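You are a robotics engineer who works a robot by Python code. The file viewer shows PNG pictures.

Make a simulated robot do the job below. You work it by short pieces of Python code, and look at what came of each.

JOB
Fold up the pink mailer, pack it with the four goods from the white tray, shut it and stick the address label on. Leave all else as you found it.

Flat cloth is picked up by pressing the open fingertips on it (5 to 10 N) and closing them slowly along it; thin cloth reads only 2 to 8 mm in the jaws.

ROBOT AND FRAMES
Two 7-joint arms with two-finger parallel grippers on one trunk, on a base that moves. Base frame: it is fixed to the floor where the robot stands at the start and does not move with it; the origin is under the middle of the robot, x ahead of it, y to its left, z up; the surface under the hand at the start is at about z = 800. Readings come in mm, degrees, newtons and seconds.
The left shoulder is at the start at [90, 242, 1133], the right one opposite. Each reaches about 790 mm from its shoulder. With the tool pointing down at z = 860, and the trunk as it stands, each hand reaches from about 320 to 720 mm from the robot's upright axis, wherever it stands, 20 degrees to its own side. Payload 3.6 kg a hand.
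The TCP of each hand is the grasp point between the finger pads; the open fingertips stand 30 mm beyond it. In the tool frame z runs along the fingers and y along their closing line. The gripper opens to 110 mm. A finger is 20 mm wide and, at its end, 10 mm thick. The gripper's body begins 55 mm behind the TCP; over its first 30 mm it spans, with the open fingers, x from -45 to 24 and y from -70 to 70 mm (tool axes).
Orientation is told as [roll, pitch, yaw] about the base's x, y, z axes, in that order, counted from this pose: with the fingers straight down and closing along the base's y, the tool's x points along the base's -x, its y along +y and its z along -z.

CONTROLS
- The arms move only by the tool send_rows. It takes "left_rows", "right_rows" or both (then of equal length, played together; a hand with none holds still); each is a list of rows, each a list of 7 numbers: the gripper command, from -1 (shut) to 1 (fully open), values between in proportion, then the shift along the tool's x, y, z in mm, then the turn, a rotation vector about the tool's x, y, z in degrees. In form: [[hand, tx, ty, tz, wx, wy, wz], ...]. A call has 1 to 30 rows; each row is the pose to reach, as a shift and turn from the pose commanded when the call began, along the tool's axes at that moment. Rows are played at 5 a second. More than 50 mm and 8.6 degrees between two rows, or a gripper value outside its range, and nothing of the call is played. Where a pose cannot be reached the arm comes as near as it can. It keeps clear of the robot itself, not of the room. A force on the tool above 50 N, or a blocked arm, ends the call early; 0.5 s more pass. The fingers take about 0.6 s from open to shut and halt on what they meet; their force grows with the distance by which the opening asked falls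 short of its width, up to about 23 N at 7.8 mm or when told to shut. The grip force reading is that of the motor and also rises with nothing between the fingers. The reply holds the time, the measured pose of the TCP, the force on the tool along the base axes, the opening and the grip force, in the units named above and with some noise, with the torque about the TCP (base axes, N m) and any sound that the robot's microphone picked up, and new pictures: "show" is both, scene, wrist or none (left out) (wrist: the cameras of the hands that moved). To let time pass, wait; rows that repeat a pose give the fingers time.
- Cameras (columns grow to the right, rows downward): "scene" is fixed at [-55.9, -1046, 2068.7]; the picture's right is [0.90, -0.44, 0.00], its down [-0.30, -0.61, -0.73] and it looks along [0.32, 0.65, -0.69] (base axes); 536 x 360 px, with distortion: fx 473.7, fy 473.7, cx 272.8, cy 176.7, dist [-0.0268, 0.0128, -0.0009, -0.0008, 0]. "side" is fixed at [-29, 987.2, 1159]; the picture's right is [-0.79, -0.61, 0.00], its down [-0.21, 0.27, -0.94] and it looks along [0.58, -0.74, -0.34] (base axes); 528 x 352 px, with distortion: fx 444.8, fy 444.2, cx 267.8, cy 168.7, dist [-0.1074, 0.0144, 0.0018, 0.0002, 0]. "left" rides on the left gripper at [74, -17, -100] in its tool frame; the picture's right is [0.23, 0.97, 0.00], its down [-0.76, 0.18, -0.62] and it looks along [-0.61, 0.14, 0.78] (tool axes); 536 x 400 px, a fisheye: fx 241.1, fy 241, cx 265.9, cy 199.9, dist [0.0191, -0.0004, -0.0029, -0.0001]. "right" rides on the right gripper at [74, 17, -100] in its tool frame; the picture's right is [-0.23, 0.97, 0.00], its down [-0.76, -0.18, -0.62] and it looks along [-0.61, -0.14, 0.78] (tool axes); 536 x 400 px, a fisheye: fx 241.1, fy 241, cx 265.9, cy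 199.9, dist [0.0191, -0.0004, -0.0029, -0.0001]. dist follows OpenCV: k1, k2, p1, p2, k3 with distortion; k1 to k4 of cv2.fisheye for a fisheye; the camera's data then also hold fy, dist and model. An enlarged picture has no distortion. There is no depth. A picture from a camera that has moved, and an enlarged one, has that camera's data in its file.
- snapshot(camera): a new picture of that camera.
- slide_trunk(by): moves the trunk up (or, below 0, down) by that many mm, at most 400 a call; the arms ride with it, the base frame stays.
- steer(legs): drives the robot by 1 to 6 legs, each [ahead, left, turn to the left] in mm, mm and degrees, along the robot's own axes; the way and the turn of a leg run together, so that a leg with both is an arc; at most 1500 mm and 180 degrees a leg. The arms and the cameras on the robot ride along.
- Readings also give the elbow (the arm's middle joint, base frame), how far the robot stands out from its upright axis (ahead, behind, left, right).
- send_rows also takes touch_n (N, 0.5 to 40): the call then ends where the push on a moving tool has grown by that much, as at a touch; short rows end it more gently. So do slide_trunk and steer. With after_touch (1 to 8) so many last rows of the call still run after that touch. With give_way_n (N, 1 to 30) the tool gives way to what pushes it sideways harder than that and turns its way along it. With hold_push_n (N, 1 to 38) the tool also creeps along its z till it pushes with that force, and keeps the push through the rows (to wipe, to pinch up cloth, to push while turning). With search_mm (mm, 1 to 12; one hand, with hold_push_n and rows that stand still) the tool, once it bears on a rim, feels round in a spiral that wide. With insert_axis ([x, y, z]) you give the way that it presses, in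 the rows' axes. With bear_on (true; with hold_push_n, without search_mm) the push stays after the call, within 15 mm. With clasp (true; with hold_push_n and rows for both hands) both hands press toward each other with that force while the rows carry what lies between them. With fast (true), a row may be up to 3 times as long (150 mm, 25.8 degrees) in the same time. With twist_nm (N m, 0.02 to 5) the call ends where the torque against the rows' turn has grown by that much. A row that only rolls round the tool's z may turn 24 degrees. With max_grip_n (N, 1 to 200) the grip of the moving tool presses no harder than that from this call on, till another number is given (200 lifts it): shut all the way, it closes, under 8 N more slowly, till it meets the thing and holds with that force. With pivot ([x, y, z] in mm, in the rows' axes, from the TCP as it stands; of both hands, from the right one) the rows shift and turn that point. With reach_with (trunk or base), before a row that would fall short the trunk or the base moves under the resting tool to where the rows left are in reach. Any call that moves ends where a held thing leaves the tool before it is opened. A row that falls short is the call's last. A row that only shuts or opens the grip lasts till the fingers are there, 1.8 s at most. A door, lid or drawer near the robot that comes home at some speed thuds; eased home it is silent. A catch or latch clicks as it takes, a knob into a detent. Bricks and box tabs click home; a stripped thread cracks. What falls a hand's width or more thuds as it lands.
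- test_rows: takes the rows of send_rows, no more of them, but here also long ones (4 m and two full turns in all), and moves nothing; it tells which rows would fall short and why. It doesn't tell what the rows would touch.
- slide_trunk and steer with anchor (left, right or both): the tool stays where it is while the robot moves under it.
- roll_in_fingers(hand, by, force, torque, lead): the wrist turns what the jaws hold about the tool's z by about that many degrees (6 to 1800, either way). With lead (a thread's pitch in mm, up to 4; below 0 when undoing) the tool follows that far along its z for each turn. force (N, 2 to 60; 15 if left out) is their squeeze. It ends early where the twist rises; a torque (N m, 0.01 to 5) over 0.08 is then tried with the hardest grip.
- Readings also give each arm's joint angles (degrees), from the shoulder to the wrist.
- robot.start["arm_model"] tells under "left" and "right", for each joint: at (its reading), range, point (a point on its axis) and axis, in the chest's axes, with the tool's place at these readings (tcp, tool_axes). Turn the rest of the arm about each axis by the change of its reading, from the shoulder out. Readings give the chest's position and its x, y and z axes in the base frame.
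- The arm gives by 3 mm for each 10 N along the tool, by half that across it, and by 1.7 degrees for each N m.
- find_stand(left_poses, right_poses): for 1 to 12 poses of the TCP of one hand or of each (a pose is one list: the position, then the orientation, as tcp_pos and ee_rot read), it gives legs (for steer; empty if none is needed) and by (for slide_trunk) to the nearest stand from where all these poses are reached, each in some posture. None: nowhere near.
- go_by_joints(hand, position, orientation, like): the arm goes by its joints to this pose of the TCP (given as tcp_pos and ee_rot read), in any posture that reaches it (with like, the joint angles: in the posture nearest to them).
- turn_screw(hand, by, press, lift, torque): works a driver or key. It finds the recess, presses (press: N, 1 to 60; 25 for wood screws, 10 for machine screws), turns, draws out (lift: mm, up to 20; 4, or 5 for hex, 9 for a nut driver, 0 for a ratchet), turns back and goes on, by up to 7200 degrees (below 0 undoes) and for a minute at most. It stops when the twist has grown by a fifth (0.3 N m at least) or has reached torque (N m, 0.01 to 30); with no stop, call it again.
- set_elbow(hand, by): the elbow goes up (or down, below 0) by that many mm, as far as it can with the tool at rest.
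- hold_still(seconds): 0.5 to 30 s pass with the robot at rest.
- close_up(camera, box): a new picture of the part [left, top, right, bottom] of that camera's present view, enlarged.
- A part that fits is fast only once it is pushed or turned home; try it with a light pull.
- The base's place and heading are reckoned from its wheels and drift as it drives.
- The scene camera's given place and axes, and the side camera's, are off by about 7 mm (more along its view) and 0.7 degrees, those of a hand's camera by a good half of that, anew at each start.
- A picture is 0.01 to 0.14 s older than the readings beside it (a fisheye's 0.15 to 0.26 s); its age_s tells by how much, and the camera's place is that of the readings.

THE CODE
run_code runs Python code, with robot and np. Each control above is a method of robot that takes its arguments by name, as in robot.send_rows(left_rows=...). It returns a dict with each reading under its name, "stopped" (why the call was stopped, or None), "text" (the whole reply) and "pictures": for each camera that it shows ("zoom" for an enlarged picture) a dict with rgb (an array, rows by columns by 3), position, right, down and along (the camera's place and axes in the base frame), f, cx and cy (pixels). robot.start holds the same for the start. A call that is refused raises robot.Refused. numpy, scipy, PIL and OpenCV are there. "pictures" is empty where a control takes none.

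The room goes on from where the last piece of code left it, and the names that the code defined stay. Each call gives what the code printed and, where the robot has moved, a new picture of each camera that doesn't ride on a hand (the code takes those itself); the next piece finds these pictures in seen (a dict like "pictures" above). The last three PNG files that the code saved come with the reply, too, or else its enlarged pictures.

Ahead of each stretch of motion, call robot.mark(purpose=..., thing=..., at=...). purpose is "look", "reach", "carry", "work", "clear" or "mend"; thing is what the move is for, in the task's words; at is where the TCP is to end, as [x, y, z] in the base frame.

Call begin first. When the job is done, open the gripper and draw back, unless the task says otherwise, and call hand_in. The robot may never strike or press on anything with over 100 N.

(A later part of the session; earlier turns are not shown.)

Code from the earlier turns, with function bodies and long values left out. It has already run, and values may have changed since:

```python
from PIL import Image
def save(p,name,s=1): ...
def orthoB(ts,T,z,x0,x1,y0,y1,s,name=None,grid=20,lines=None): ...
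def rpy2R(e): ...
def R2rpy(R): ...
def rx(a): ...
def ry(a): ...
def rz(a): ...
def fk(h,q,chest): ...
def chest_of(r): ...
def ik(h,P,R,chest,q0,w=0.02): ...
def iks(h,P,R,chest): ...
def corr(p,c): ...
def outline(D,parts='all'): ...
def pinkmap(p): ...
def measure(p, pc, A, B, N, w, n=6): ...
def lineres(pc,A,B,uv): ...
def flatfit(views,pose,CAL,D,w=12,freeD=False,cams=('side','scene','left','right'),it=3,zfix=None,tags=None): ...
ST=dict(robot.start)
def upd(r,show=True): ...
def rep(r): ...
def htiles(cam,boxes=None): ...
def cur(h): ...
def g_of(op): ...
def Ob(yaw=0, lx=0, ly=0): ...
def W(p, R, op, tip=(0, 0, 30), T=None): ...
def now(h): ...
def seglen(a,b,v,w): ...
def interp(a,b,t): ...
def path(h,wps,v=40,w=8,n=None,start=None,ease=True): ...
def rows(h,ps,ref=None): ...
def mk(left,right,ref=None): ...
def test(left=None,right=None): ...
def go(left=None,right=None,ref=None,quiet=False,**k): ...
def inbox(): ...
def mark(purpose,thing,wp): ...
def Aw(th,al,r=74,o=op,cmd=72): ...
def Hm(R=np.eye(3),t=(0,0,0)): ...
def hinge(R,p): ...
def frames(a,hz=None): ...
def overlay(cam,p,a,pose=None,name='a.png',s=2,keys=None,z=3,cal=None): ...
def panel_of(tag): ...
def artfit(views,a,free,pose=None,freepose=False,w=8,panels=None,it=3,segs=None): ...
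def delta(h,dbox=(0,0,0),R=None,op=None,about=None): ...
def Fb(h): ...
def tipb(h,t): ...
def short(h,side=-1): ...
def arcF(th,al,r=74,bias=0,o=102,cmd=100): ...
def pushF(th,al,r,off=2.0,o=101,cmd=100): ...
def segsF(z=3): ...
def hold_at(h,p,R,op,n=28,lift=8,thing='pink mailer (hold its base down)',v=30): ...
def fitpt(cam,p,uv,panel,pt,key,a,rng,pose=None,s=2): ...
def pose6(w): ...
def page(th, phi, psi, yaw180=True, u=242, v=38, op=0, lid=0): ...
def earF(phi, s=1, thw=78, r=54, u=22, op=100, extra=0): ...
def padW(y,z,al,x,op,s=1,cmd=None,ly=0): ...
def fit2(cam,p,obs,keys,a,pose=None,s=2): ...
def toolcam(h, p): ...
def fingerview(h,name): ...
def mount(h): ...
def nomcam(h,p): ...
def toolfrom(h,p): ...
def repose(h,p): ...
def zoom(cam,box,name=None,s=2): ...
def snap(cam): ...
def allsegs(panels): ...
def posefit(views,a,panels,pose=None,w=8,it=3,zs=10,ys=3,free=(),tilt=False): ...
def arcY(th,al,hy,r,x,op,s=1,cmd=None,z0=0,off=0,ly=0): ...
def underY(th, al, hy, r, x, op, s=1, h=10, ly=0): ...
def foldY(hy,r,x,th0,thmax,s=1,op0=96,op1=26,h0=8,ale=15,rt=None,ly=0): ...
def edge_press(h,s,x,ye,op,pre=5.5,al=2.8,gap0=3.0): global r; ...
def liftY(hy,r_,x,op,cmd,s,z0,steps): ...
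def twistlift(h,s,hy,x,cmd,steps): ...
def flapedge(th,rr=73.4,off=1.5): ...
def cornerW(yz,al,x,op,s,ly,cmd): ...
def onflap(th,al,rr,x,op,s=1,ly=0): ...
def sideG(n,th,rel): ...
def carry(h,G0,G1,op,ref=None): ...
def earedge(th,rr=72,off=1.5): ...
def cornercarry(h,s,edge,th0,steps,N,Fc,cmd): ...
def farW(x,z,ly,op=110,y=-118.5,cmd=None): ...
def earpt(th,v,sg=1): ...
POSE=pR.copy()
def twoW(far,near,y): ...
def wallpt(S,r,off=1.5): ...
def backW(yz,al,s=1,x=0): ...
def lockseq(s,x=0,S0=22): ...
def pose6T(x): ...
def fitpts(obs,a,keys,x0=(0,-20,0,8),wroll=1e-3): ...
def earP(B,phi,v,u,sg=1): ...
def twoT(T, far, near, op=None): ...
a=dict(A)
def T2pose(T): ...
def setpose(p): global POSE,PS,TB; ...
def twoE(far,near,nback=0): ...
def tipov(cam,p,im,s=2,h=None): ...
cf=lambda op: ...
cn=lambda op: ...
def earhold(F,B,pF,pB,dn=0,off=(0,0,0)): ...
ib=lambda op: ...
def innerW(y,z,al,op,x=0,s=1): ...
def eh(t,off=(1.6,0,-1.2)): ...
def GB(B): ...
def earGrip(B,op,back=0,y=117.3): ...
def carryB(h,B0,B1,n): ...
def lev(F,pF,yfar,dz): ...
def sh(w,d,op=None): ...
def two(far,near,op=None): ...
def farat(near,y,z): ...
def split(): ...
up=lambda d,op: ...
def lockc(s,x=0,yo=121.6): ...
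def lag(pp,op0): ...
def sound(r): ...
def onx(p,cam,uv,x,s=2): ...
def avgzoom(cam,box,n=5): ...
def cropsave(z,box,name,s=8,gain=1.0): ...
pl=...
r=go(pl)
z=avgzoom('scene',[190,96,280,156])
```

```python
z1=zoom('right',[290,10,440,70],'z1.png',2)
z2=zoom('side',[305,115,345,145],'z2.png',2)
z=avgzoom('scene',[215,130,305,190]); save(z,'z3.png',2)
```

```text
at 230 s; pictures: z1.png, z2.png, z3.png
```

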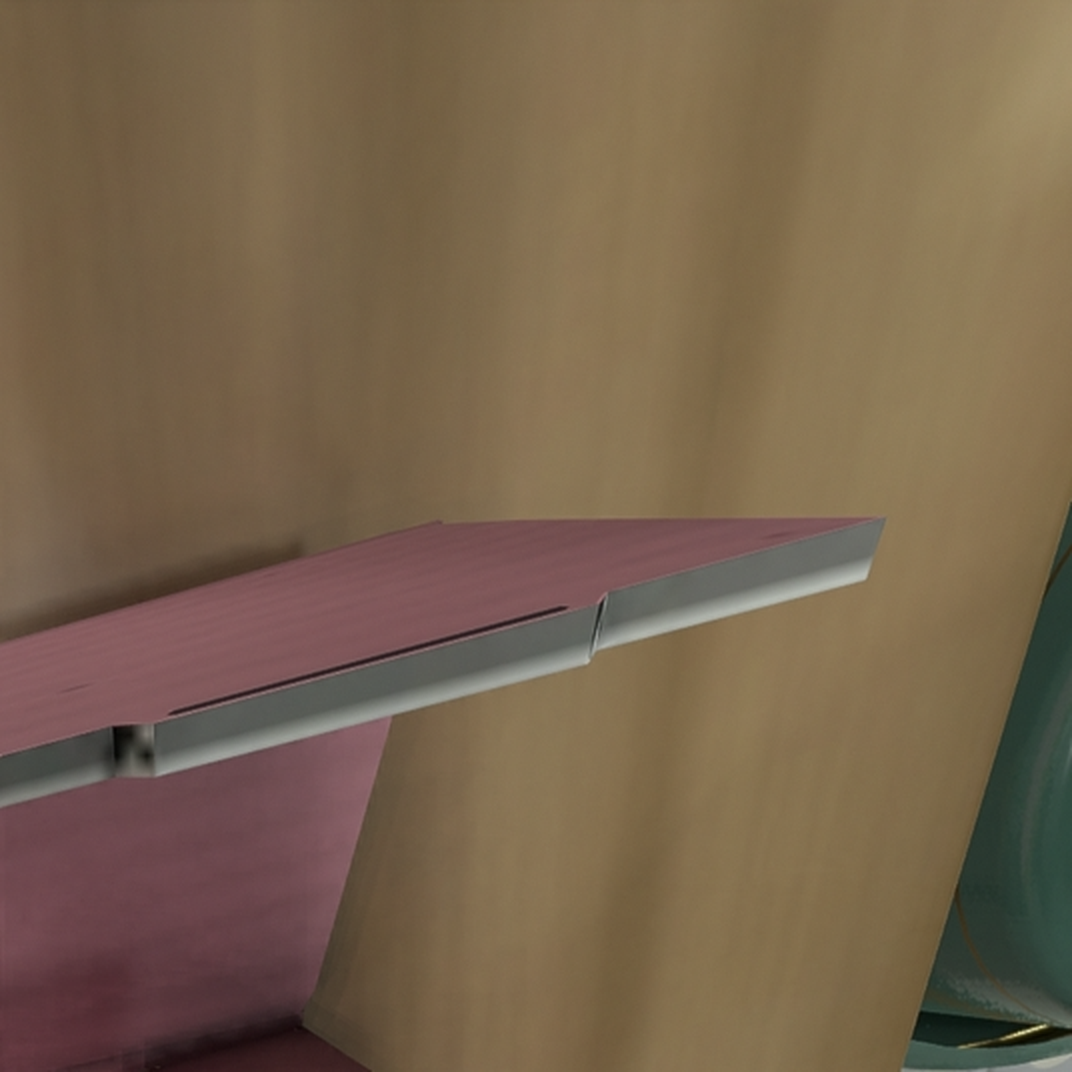

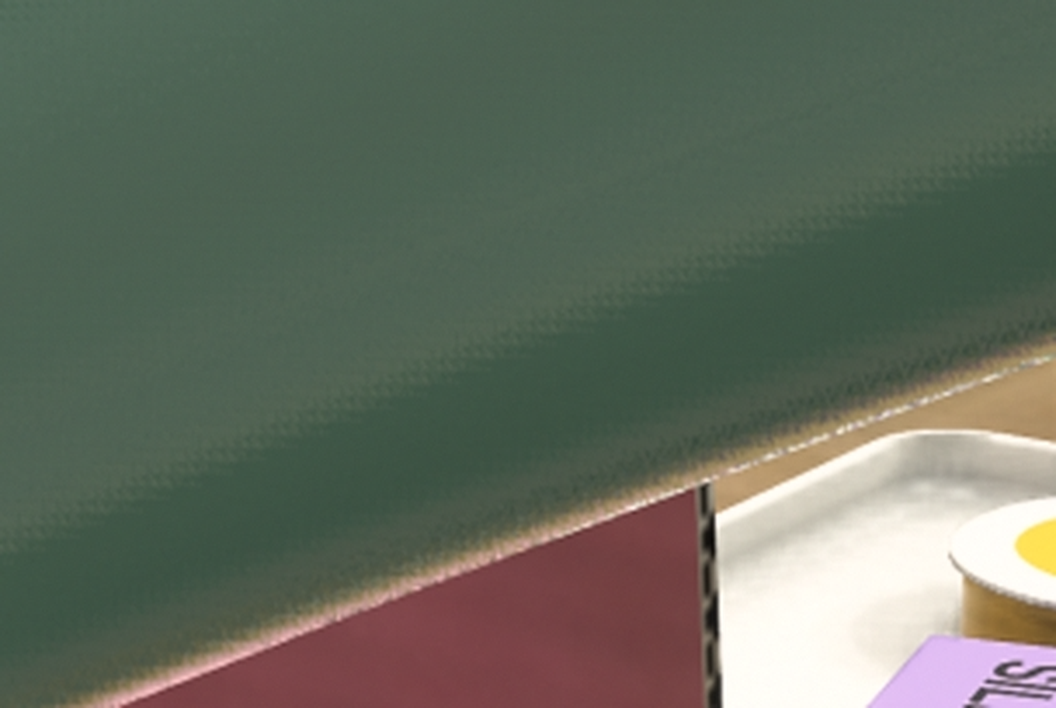

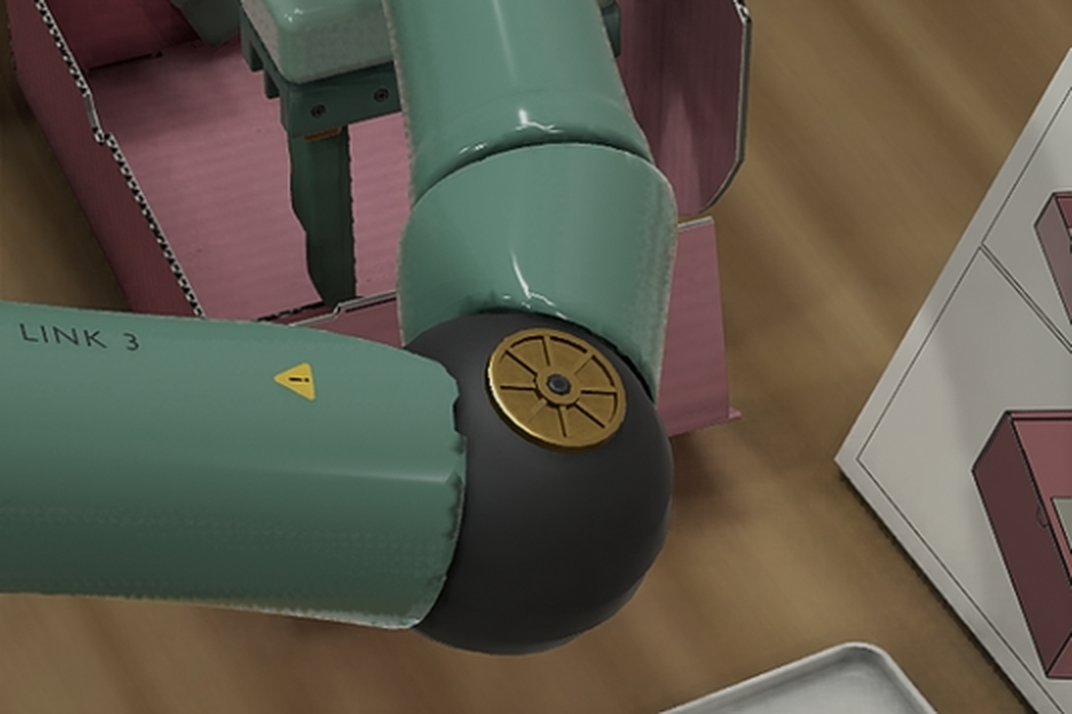

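```python
palm=(20,0,-55)
pl=[delta('left',(0,0,3),op=0),delta('left',(0,0,5.5),op=0),delta('left',(0,0,5.5),op=13.5),delta('left',(0,0,5.5),R=ry(-3),op=13.5,about=palm),delta('left',(0,0,5.5),R=ry(-6),op=13.5,about=palm)]
r=go(pl); print(Fb('left'),ST['left_grasp_force'],tipb('left',palm)); 
pl=[delta('left',(0,0,-z)) for z in np.r_[2,4,6,np.arange(7.5,24,1.2)]]
r=go(pl,touch_n=36); split(); print(Fb('left'),ST['left_grasp_force'],tipb('left',palm)); print(sound(r))
z2=zoom('left',[180,60,380,260],'z2.png',2)
z=avgzoom('scene',[190,96,280,156]); cropsave(z,[170,195,290,265],'z1.png',9,2.2)
```

```text
l [506.4 472.1 845.1] [ -0.6 -32.   -3.9] F [1.5 0.9 8. ] T [-0.05, 0.52, -0.13] op 13.9 0.2 q [ 66  48 -76 126  63 -98 102]
r [500.3 244.  903.4] [ 0.1  0.2 86. ] F [0.  0.5 4.5] T [-0.02, -0.14, 0.04] op 62.5 0.0 q [  82   19  -72  100  119 -130   37]
clock: 231.2 |left joints allow a turn about the tool's z of: [300.0, -130.0] |stops so far: 1, the hardest at 52 N
  tips in box: ('l', array([  9.9, 119.7,  19. ])) ('r', array([   3.2, -108.1,   72.7]))
[1.4 1.  8. ] 0.2 [-52.1 120.6  80.4]
l [507.3 471.3 841.9] [ -0.5 -29.5  -4.3] F [3.  0.2 8.5] T [0.0, 0.51, -0.05] op 13.9 0.3 q [ 67  48 -75 125  67 -98 100]
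r [500.5 243.1 903.8] [ 0.1  0.2 86. ] F [ 1.5 -0.1  4.4] T [0.01, -0.06, -0.01] op 62.3 0.1 q [  82   19  -72  100  120 -130   37]
clock: 234.5 |left joints allow a turn about the tool's z of: [300.0, -80.0] |stops so far: 1, the hardest at 52 N |stopped in row 14 (left hand): the force on the tool changed by as much as was asked; the commanded pose now lies on the row's line, as far along as the tool got
  tips in box: ('l', array([  9.7, 118.9,  15.1])) ('r', array([   3.5, -109. ,   73.1]))
F [1.5 0.  4.4] T [ 0.  -0.1 -0. ] near 2.0 far 2.4
[3.  0.4 8.5] 0.3 [-49.6 120.1  79.2]
[]
at 234 s; pictures: scene, side, z2.png, z1.png
```

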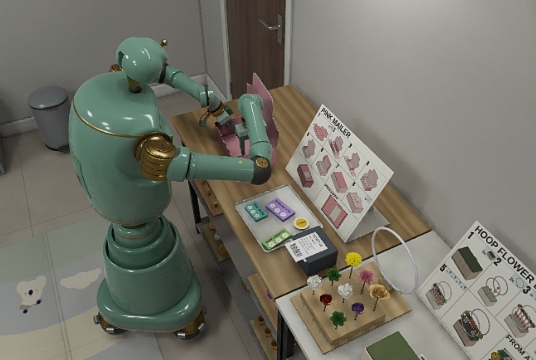

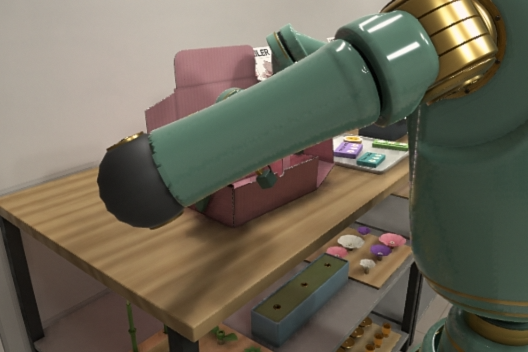

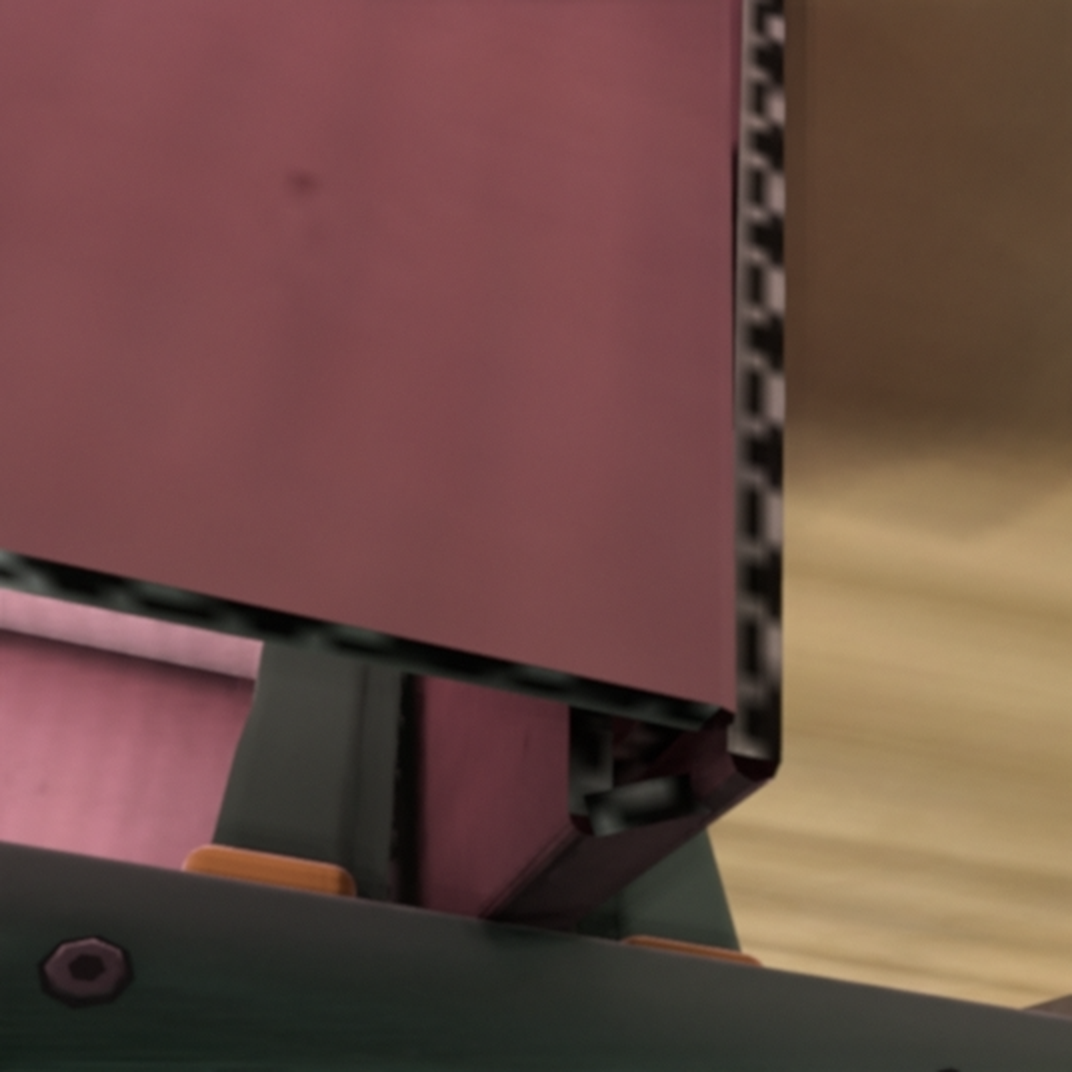

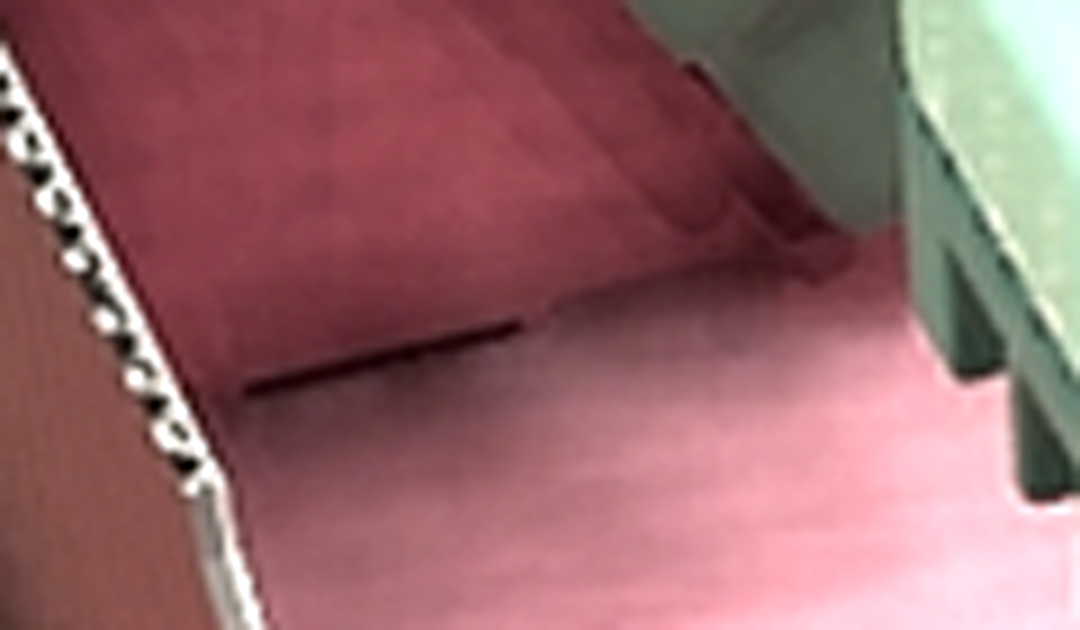

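```python
zz=[1.5,3.5,5.5,7.3,9,10.5,12,13.2,14.4,15.4,16.2,16.6]
pl=[delta('left',(-1,0,-z)) for z in zz]+[delta('left',(-1,0,-zz[-1]),op=o) for o in(10,6,0,0)]
r=go(pl); split(); print(Fb('left'),ST['left_grasp_force'],tipb('left',palm)); print(sound(r))
z2=zoom('left',[180,60,380,260],'z2.png',2)
z=avgzoom('scene',[190,96,280,156]); cropsave(z,[170,195,290,265],'z1.png',9,2.2)
```

```text
l [504.4 472.6 838.9] [ -0.3 -28.   -4.4] F [ 4.6  1.8 42.6] T [0.15, 2.41, 0.11] op 10.2 20.0 q [ 67  48 -75 124  68 -98  99]
r [499.6 242.4 904.7] [ 0.1  0.1 86. ] F [0.7 0.3 5.5] T [0.01, -0.02, -0.04] op 62.3 0.0 q [  82   19  -72   99  120 -130   36]
clock: 237.8 |left joints allow a turn about the tool's z of: [300.0, -130.0] |stops so far: 1, the hardest at 52 N
  tips in box: ('l', array([  6. , 120.1,  11.7])) ('r', array([   2.6, -109.7,   74. ]))
F [0.7 0.3 5.5] T [ 0. -0. -0.] near 2.8 far 2.7
[ 4.5  2.1 42.6] 20.0 [-51.5 121.   77.4]
[]
at 238 s; pictures: scene, side, z2.png, z1.png
```

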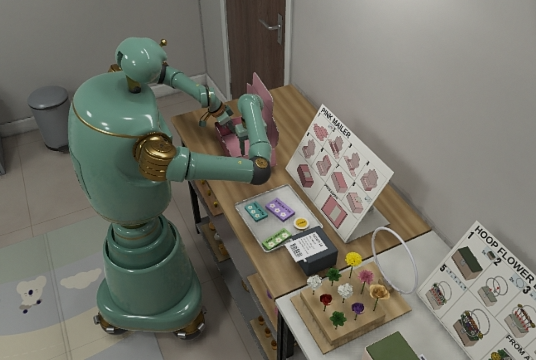

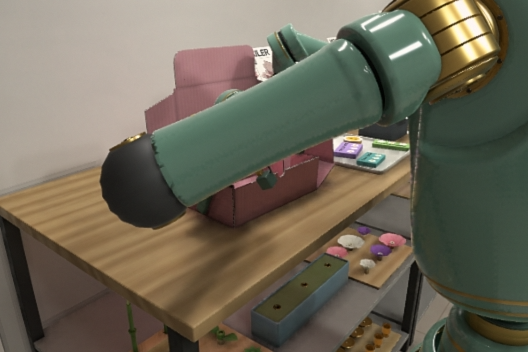

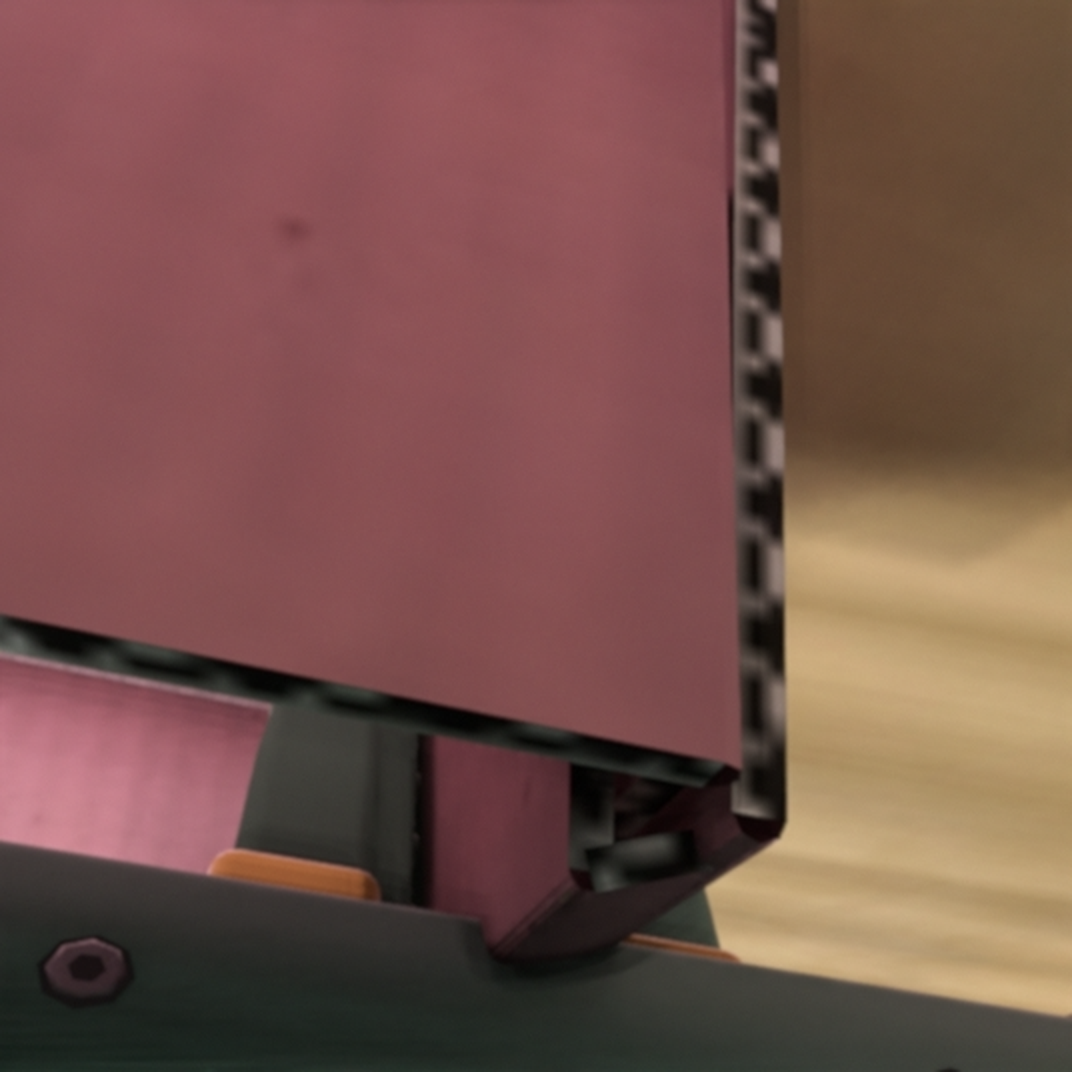

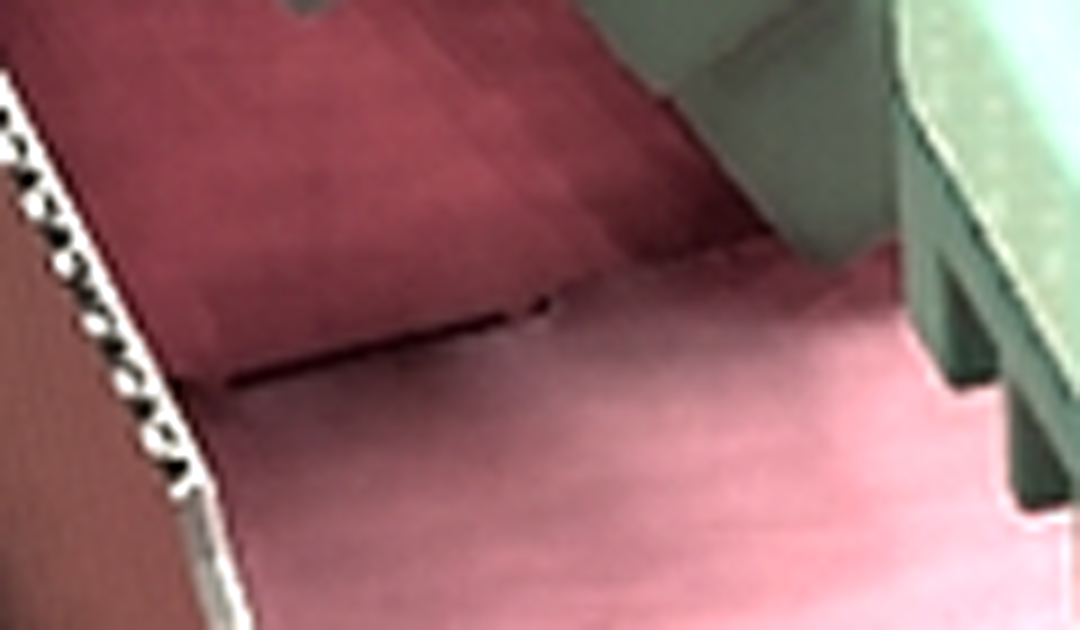

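```python
pl=[delta('left',(0,0,z),op=0) for z in(3,7,11,12,12)]
r=go(pl); print(Fb('left'),ST['left_grasp_force'],tipb('left',palm)); print(sound(r))
z=avgzoom('scene',[190,96,280,156]); cropsave(z,[170,195,290,265],'z0.png',9,2.2)
pl=[delta('left',(0,0,-z),op=0) for z in(0,1,3,5,7,8.7,10.2,11.4,12.3,12.9,13.2,13.2,13.2)]
r=go(pl,max_grip_n=9); split(); print(Fb('left'),ST['left_grasp_force'],tipb('left',palm)); print(sound(r))
z2=zoom('left',[180,60,380,260],'z2.png',2)
z=avgzoom('scene',[190,96,280,156]); cropsave(z,[170,195,290,265],'z1.png',9,2.2)
```

```text
l [506.8 472.8 838.8] [ -0.1 -27.9  -4.4] F [ 5.7  0.2 11. ] T [0.16, 1.5, 0.15] op 9.3 17.1 q [ 67  48 -75 124  68 -99 100]
r [499.8 242.9 904.9] [ 0.1  0.1 86. ] F [-0.7 -0.4  6.7] T [-0.04, -0.21, -0.02] op 62.1 0.0 q [  82   19  -72  100  120 -130   37]
clock: 238.9 |left joints allow a turn about the tool's z of: [300.0, -80.0] |stops so far: 1, the hardest at 52 N
  tips in box: ('l', array([  8.3, 120.5,  11.6])) ('r', array([   2.8, -109.2,   74.2]))
[ 5.7  0.6 11. ] 17.1 [-49.1 121.2  77.4]
[]
l [507.2 472.5 838.4] [ -0.1 -28.5  -4.4] F [ 1.5  4.1 44.1] T [0.33, 1.77, 0.09] op 9.1 9.6 q [ 66  47 -75 124  67 -99 100]
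r [499.4 242.3 904.8] [ 0.   0.1 86. ] F [ 3.2 -0.9  4.8] T [-0.02, -0.09, 0.01] op 62.2 0.0 q [  82   19  -72   99  119 -130   36]
clock: 241.6 |left joints allow a turn about the tool's z of: [300.0, -130.0] |heard: click, click |stops so far: 1, the hardest at 52 N
  tips in box: ('l', array([  9. , 120.3,  11.3])) ('r', array([   2.5, -109.8,   74.1]))
F [ 3.3 -0.7  4.8] T [-0.  -0.1  0. ] near 2.5 far 2.3
[ 1.2  4.2 44.1] 9.6 [-49.1 120.9  76.5]
[('heard', 'click, click')]
at 242 s; pictures: scene, side, z0.png, z2.png, z1.png
```

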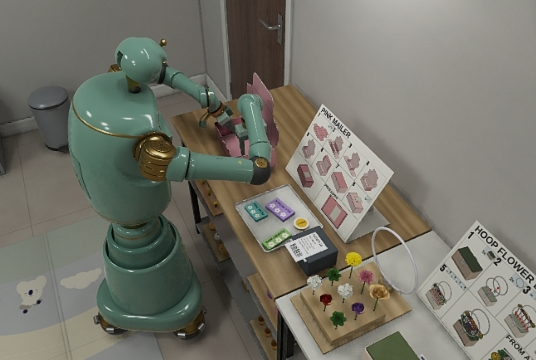

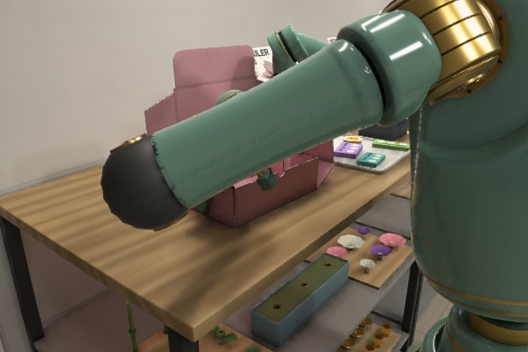

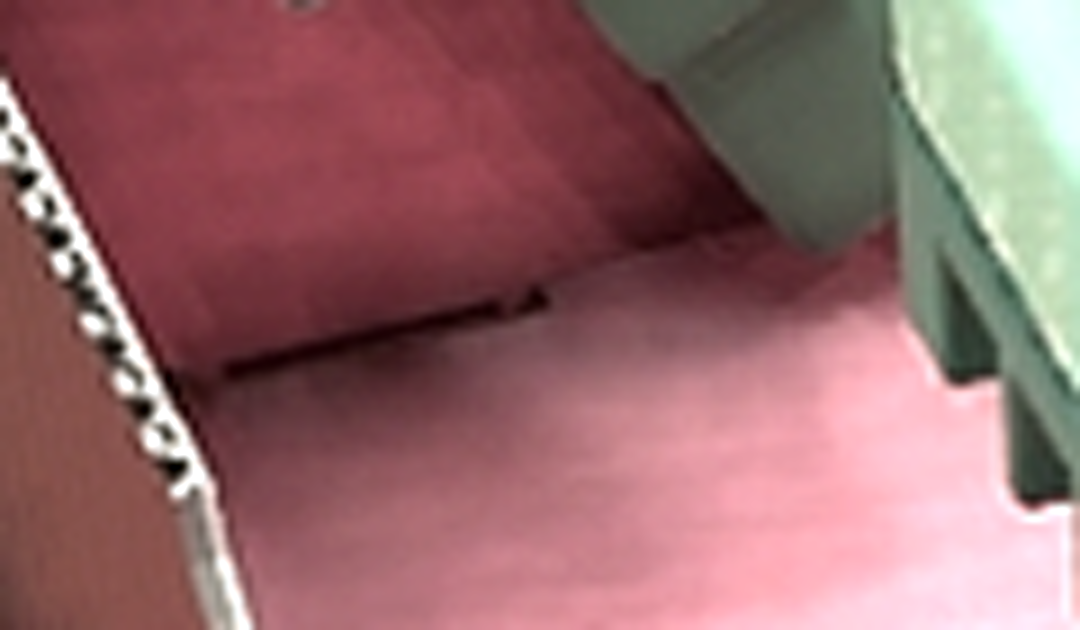

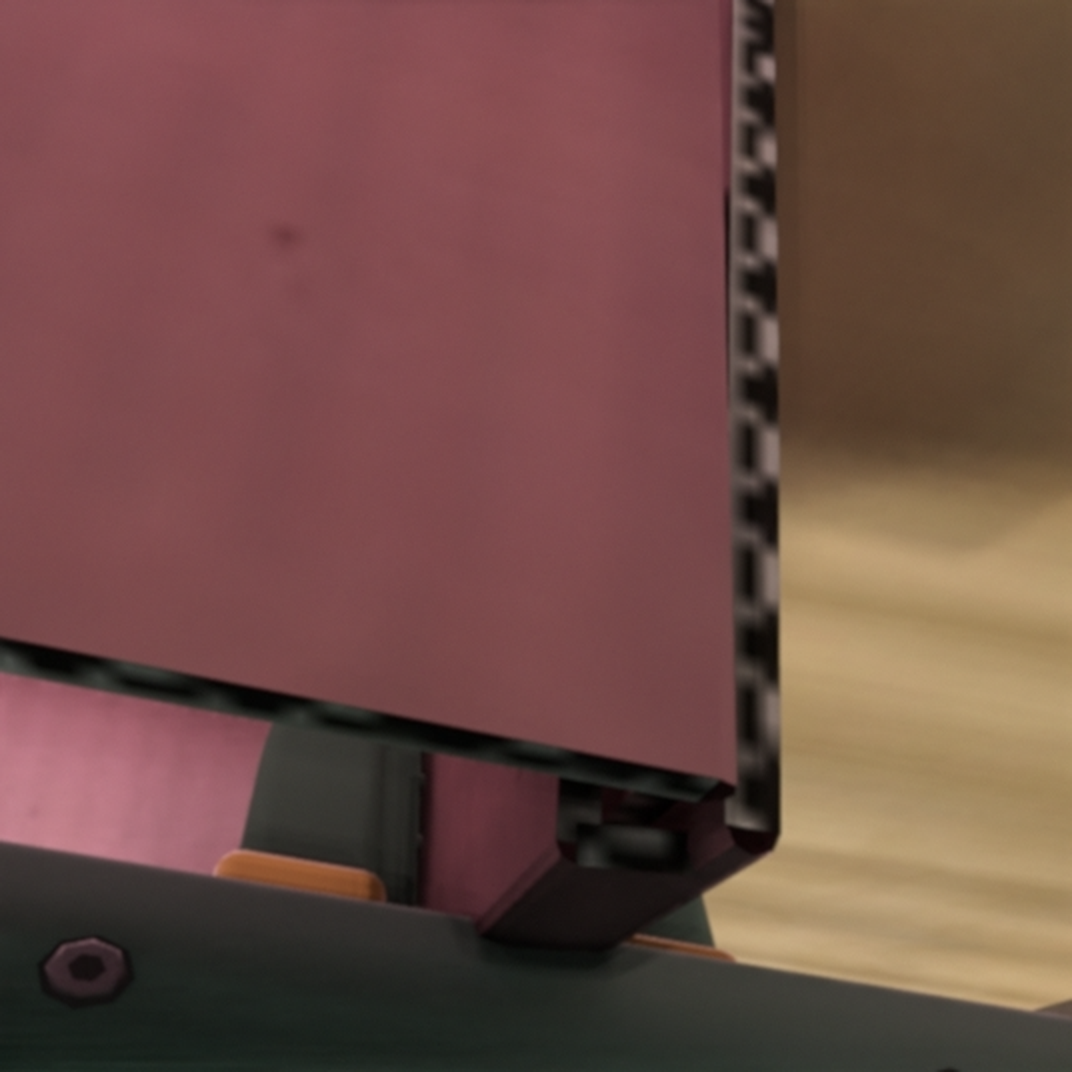

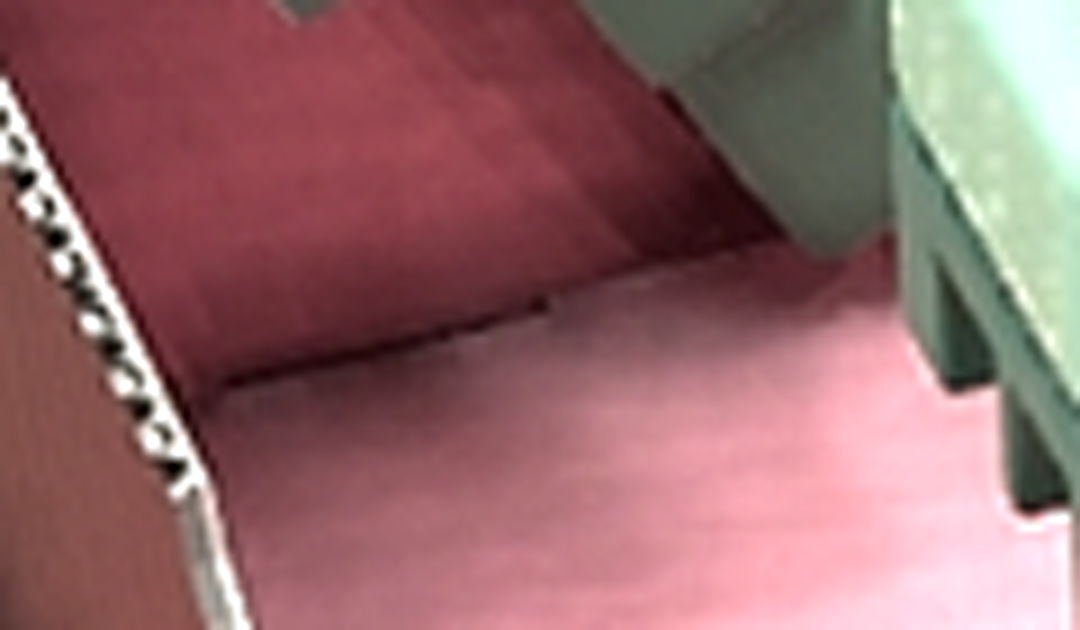

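```python
def Wr(p,yaw,al,op): return W(p,Ob(yaw,al,0),op)
wr=[Wr((-3,-110,90),88,0,62),Wr((-16,-118,122),58,0,62),Wr((-12,-133,143),20,4,62),padW(186,141,14,0,72,-1),padW(203,106,30,0,97,-1),padW(210,66,42,0,110,-1),padW(186,38,42,0,110,-1)]
pr=path('right',wr,v=38,w=8); print(len(pr))
pl=[delta('left',(0,0,z),op=0) for z in(1.5,3.5,5.5,7)]
t=test(pl,pr)
if 'every row' in t['text']:
    r=go(pl,max_grip_n=200,quiet=True)
    mark('reach','right side wall of the mailer',pr[-1])
    r=go(None,pr); print(Fb('left'),Fb('right'),sound(r))
    a.update(F=87,B=87,FER=88,BER=88,SR=36,SpR=0,IR=63,SL=90,SpL=80,IL=100)
    pr_=zoom('right',[116,0,456,280]); im=overlay('right',pr_,a,None,None,2,keys=['F','SR','IR','FER','BER','IL','B'],z=0); Image.fromarray(tipov('right',pr_,im)).save('a.png')
    zs=zoom('side',[150,110,350,240],'zs.png',2)
```

```text
18
TEST every row is in reach
l [506.8 472.8 838.4] [ -0.4 -28.1  -4.4] F [-0.3  1.3 27.2] T [0.24, 1.15, 0.04] op 9.1 22.5 q [ 66  48 -75 124  68 -99  99]
r [492.2 187.2 896.1] [42.   0.  -3.9] F [-0.6 -0.3  1.3] T [-0.01, 0.01, -0.05] op 110.2 0.0 q [ 64  48 -60 112 110 -74  76]
clock: 246.7 |right joints allow a turn about the tool's z of: [100.0, -260.0] |stops so far: 1, the hardest at 52 N
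  tips in box: ('l', array([  8.4, 120.4,  11.2])) ('r', array([  -1. , -145.1,   73.1]))
[-0.4  1.3 27.2] [-0.6 -0.3  1.3] []
at 247 s; pictures: scene, side, a.png, zs.png
```

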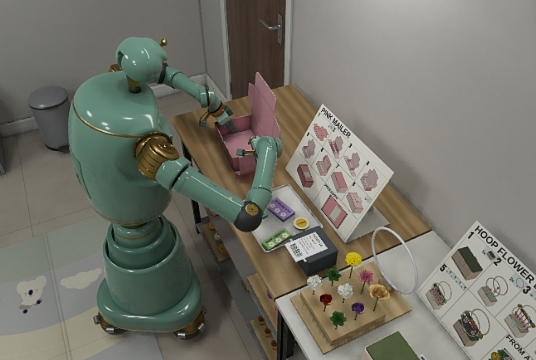

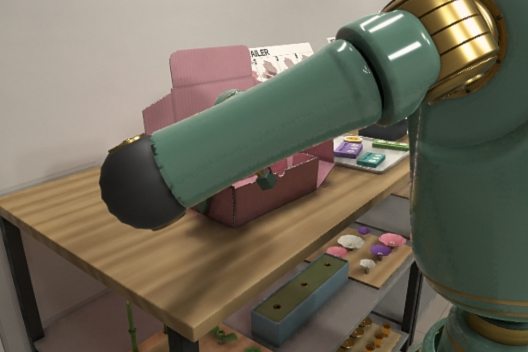

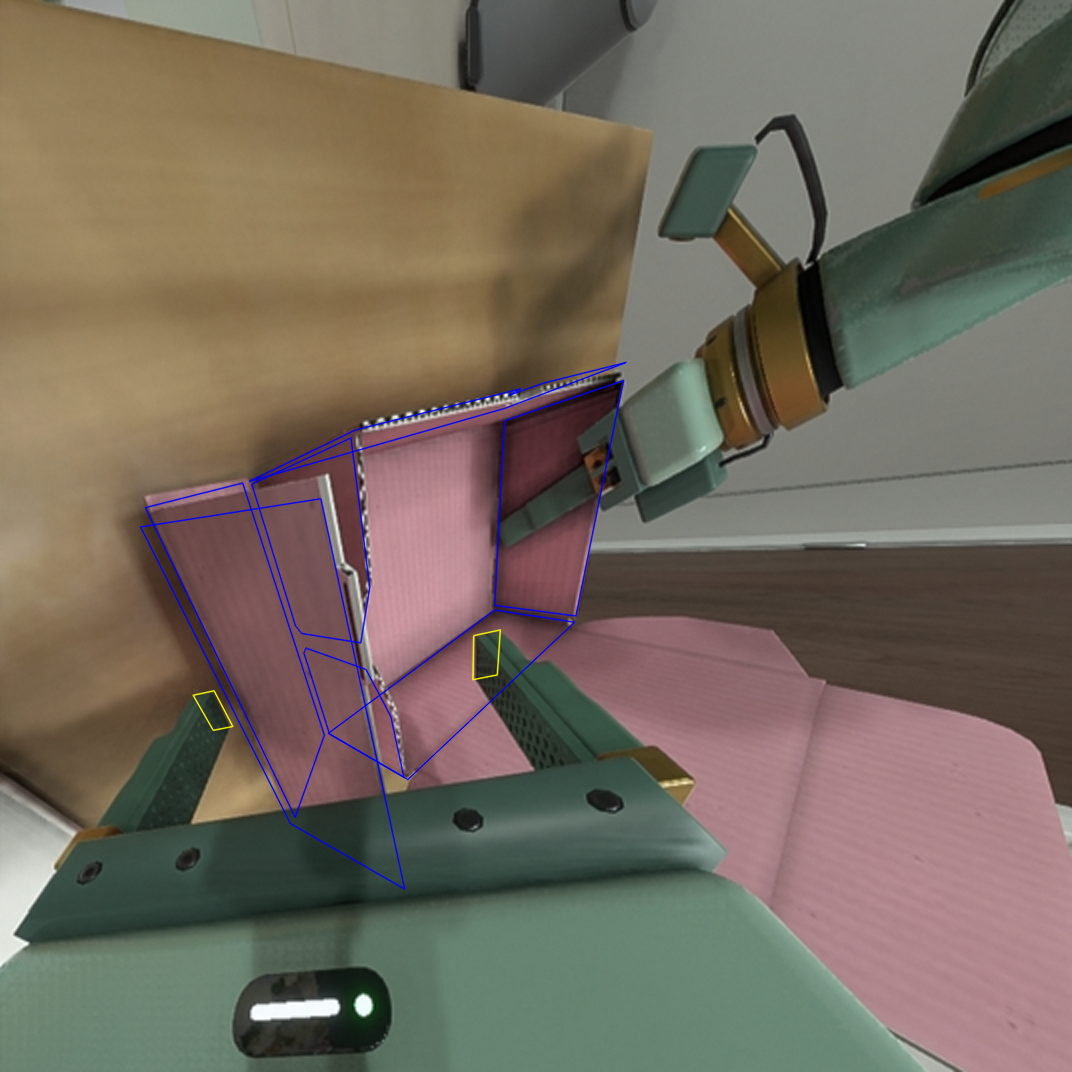

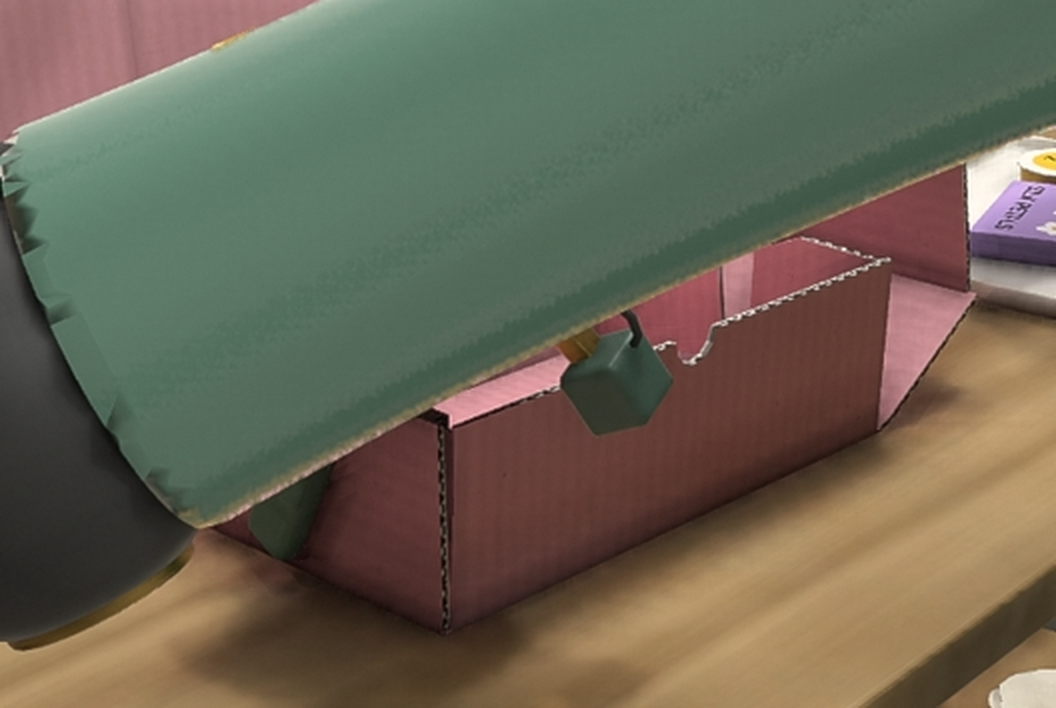

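```python
ob=[('right',pr_,2,'F',(-150,-116.8,1.5),(362,427)),('right',pr_,2,'F',(-150,116.8,1.5),(621,377)),('right',pr_,2,'SR',(-77.6,-194,0),(146,496)),('right',pr_,2,'base',(-77,-119,1.5),(251,481)),
('right',pr_,2,'IR',(-70.4,-273.4,1.5),(324,476)),('right',pr_,2,'B',(150,-116.8,1.5),(408,778)),('right',pr_,2,'base',(-74,111.5,3),(504,420)),('right',pr_,2,'base',(74,111.5,3),(496,607))]
oS=[('side',zs,2,'base',(-77.5,119,0),(446,632)),('side',zs,2,'F',(-150,116.8,1.5),(452,428)),('side',zs,2,'F',(-150,-116.8,1.5),(888,260)),('side',zs,2,'base',(-76.5,-118,0),(880,430)),('side',zs,2,'SR',(-77.6,-194,1.5),(975,297))]
xq=fitpts(ob+oS,a,['F','B','SR','IR'],x0=(0,0,0,0),wroll=10)
xr=fitpts(ob,a,['F','B','SR','IR'],x0=(0,0,0,0),wroll=10)
setpose(T2pose(pose6T(np.r_[(xq[:3]+xr[:3])/2,0]))); print(POSE); a.update(zip(['F','B','SR','IR'],xr[4:]))
im=overlay('right',pr_,a,None,None,2,keys=['F','SR','IR','FER','BER','IL','B'],z=0); Image.fromarray(tipov('right',pr_,im)).save('a.png'); inbox()
```

```text
[ 1.3  2.1 -0.8  0.1] {'F': 88.2, 'B': 85.3, 'SR': 35.2, 'IR': 62.9} res [2.9 2.  1.4 0.1 1.7 0.2 0.9 4.  3.9 0.9 1.4 3.9 1.5]
[ 0.6  2.3 -1.  -0. ] {'F': 87.7, 'B': 84.5, 'SR': 34.3, 'IR': 64.7} res [1.3 2.2 0.1 1.2 0.5 0.3 1.1 3.9]
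[505.4 354.1  -4.8 800.7]
  tips in box: ('l', array([  5.7, 118.3,  11.2])) ('r', array([   0.4, -147.4,   73.1]))
at 247 s; pictures: a.png
```

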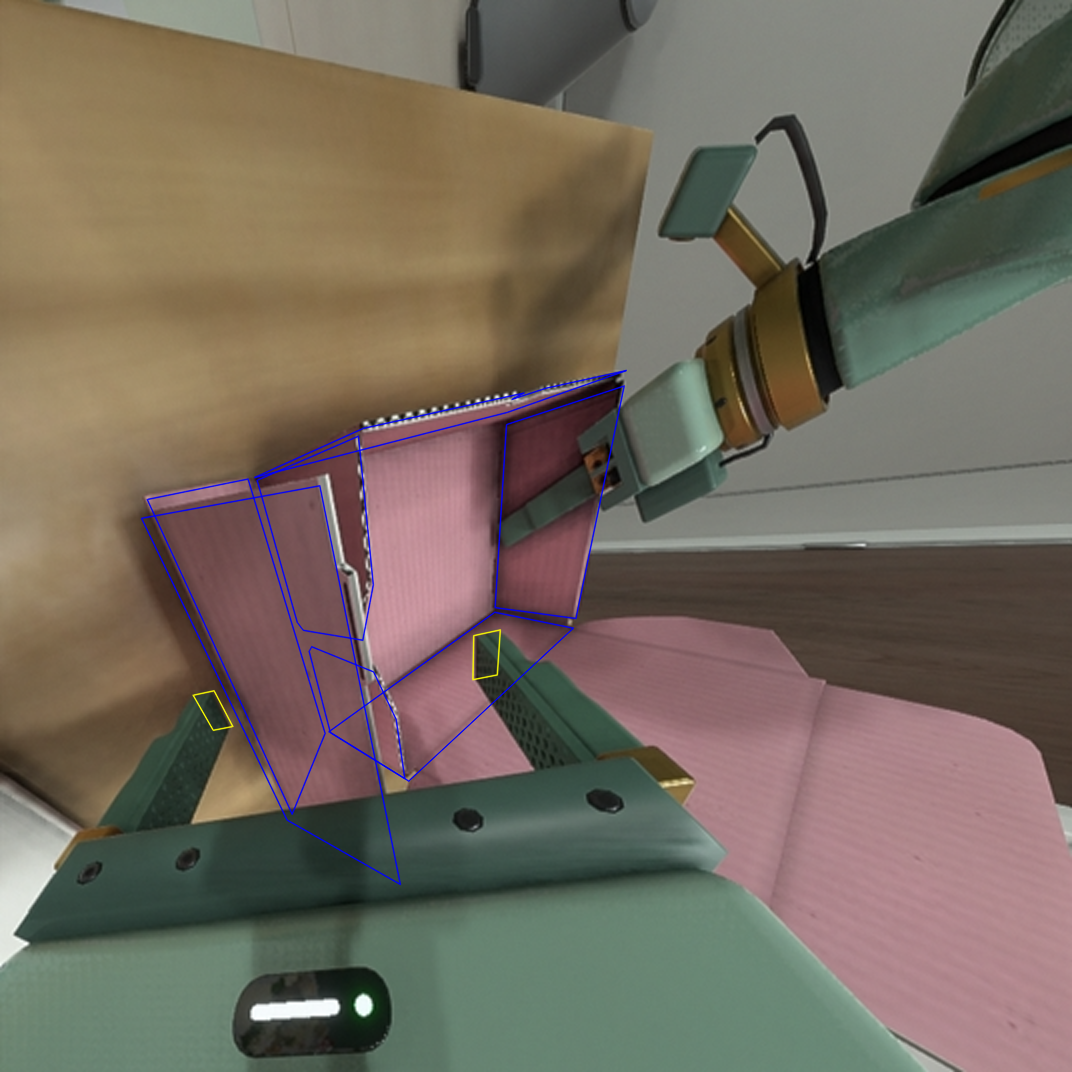

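```python
lc=lockc(-1,2,122.0)
la=[padW(*wallpt(S,r_,o_),al,2,o,-1) for S,r_,o_,al,o in[(40,72,3.5,42,110),(47,71.5,1.5,42,110),(56,70,1.5,43,110),(66,68.5,1.5,44,110),(76,67,1.5,45,110),(82,66,1.5,46,104),(86,65,1.5,46,94),(87,64,1.5,46,73)]]+[padW(123,60.5,41,2,69,-1),padW(*lc[0])]
pr=lag(path('right',la,v=12,w=4),110); print(len(pr),[round(p[2]) for p in pr])
t=test(None,pr+[padW(*c) for c in lc[1:]])
if 'every row' in t['text']:
    mark('work','right side wall of the mailer',pr[-1])
    r=go(None,pr); print(Fb('left'),Fb('right'),ST['right_grasp_force'],tipb('right',(0,-ST['right_opening']/2,30)))
    a.update(SR=88,SpR=5,IR=72)
    pr_=zoom('right',[116,0,456,280]); im=overlay('right',pr_,a,None,None,2,keys=['F','SR','IR'],z=0); Image.fromarray(tipov('right',pr_,im)).save('a.png')
    zs=zoom('side',[240,110,350,190],'zs.png',2)
```

```text
12 [110, 110, 110, 110, 110, 110, 107, 84, 72, 69, 67, 66]
TEST every row is in reach
l [506.8 473.  838.5] [ -0.5 -28.1  -4.4] F [ 0.6  2.4 27.4] T [0.13, 1.07, 0.02] op 9.1 22.8 q [ 66  48 -75 124  68 -98  99]
r [499.4 241.2 902.1] [34.7 -0.2 -4.6] F [-0.3 -1.3  0.8] T [-0.05, 0.03, -0.02] op 66.3 0.9 q [ 74  37 -68 110 104 -80  92]
clock: 250.1 |right joints allow a turn about the tool's z of: [90.0, -270.0] |stops so far: 1, the hardest at 52 N
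  tips in box: ('l', array([  5.6, 118.4,  11.3])) ('r', array([  3.4, -96. ,  76.7]))
[ 0.4  2.4 27.4] [-0.2 -1.3  0.8] 0.9 [   3.5 -123.2   57.9]
at 250 s; pictures: scene, side, a.png, zs.png
```

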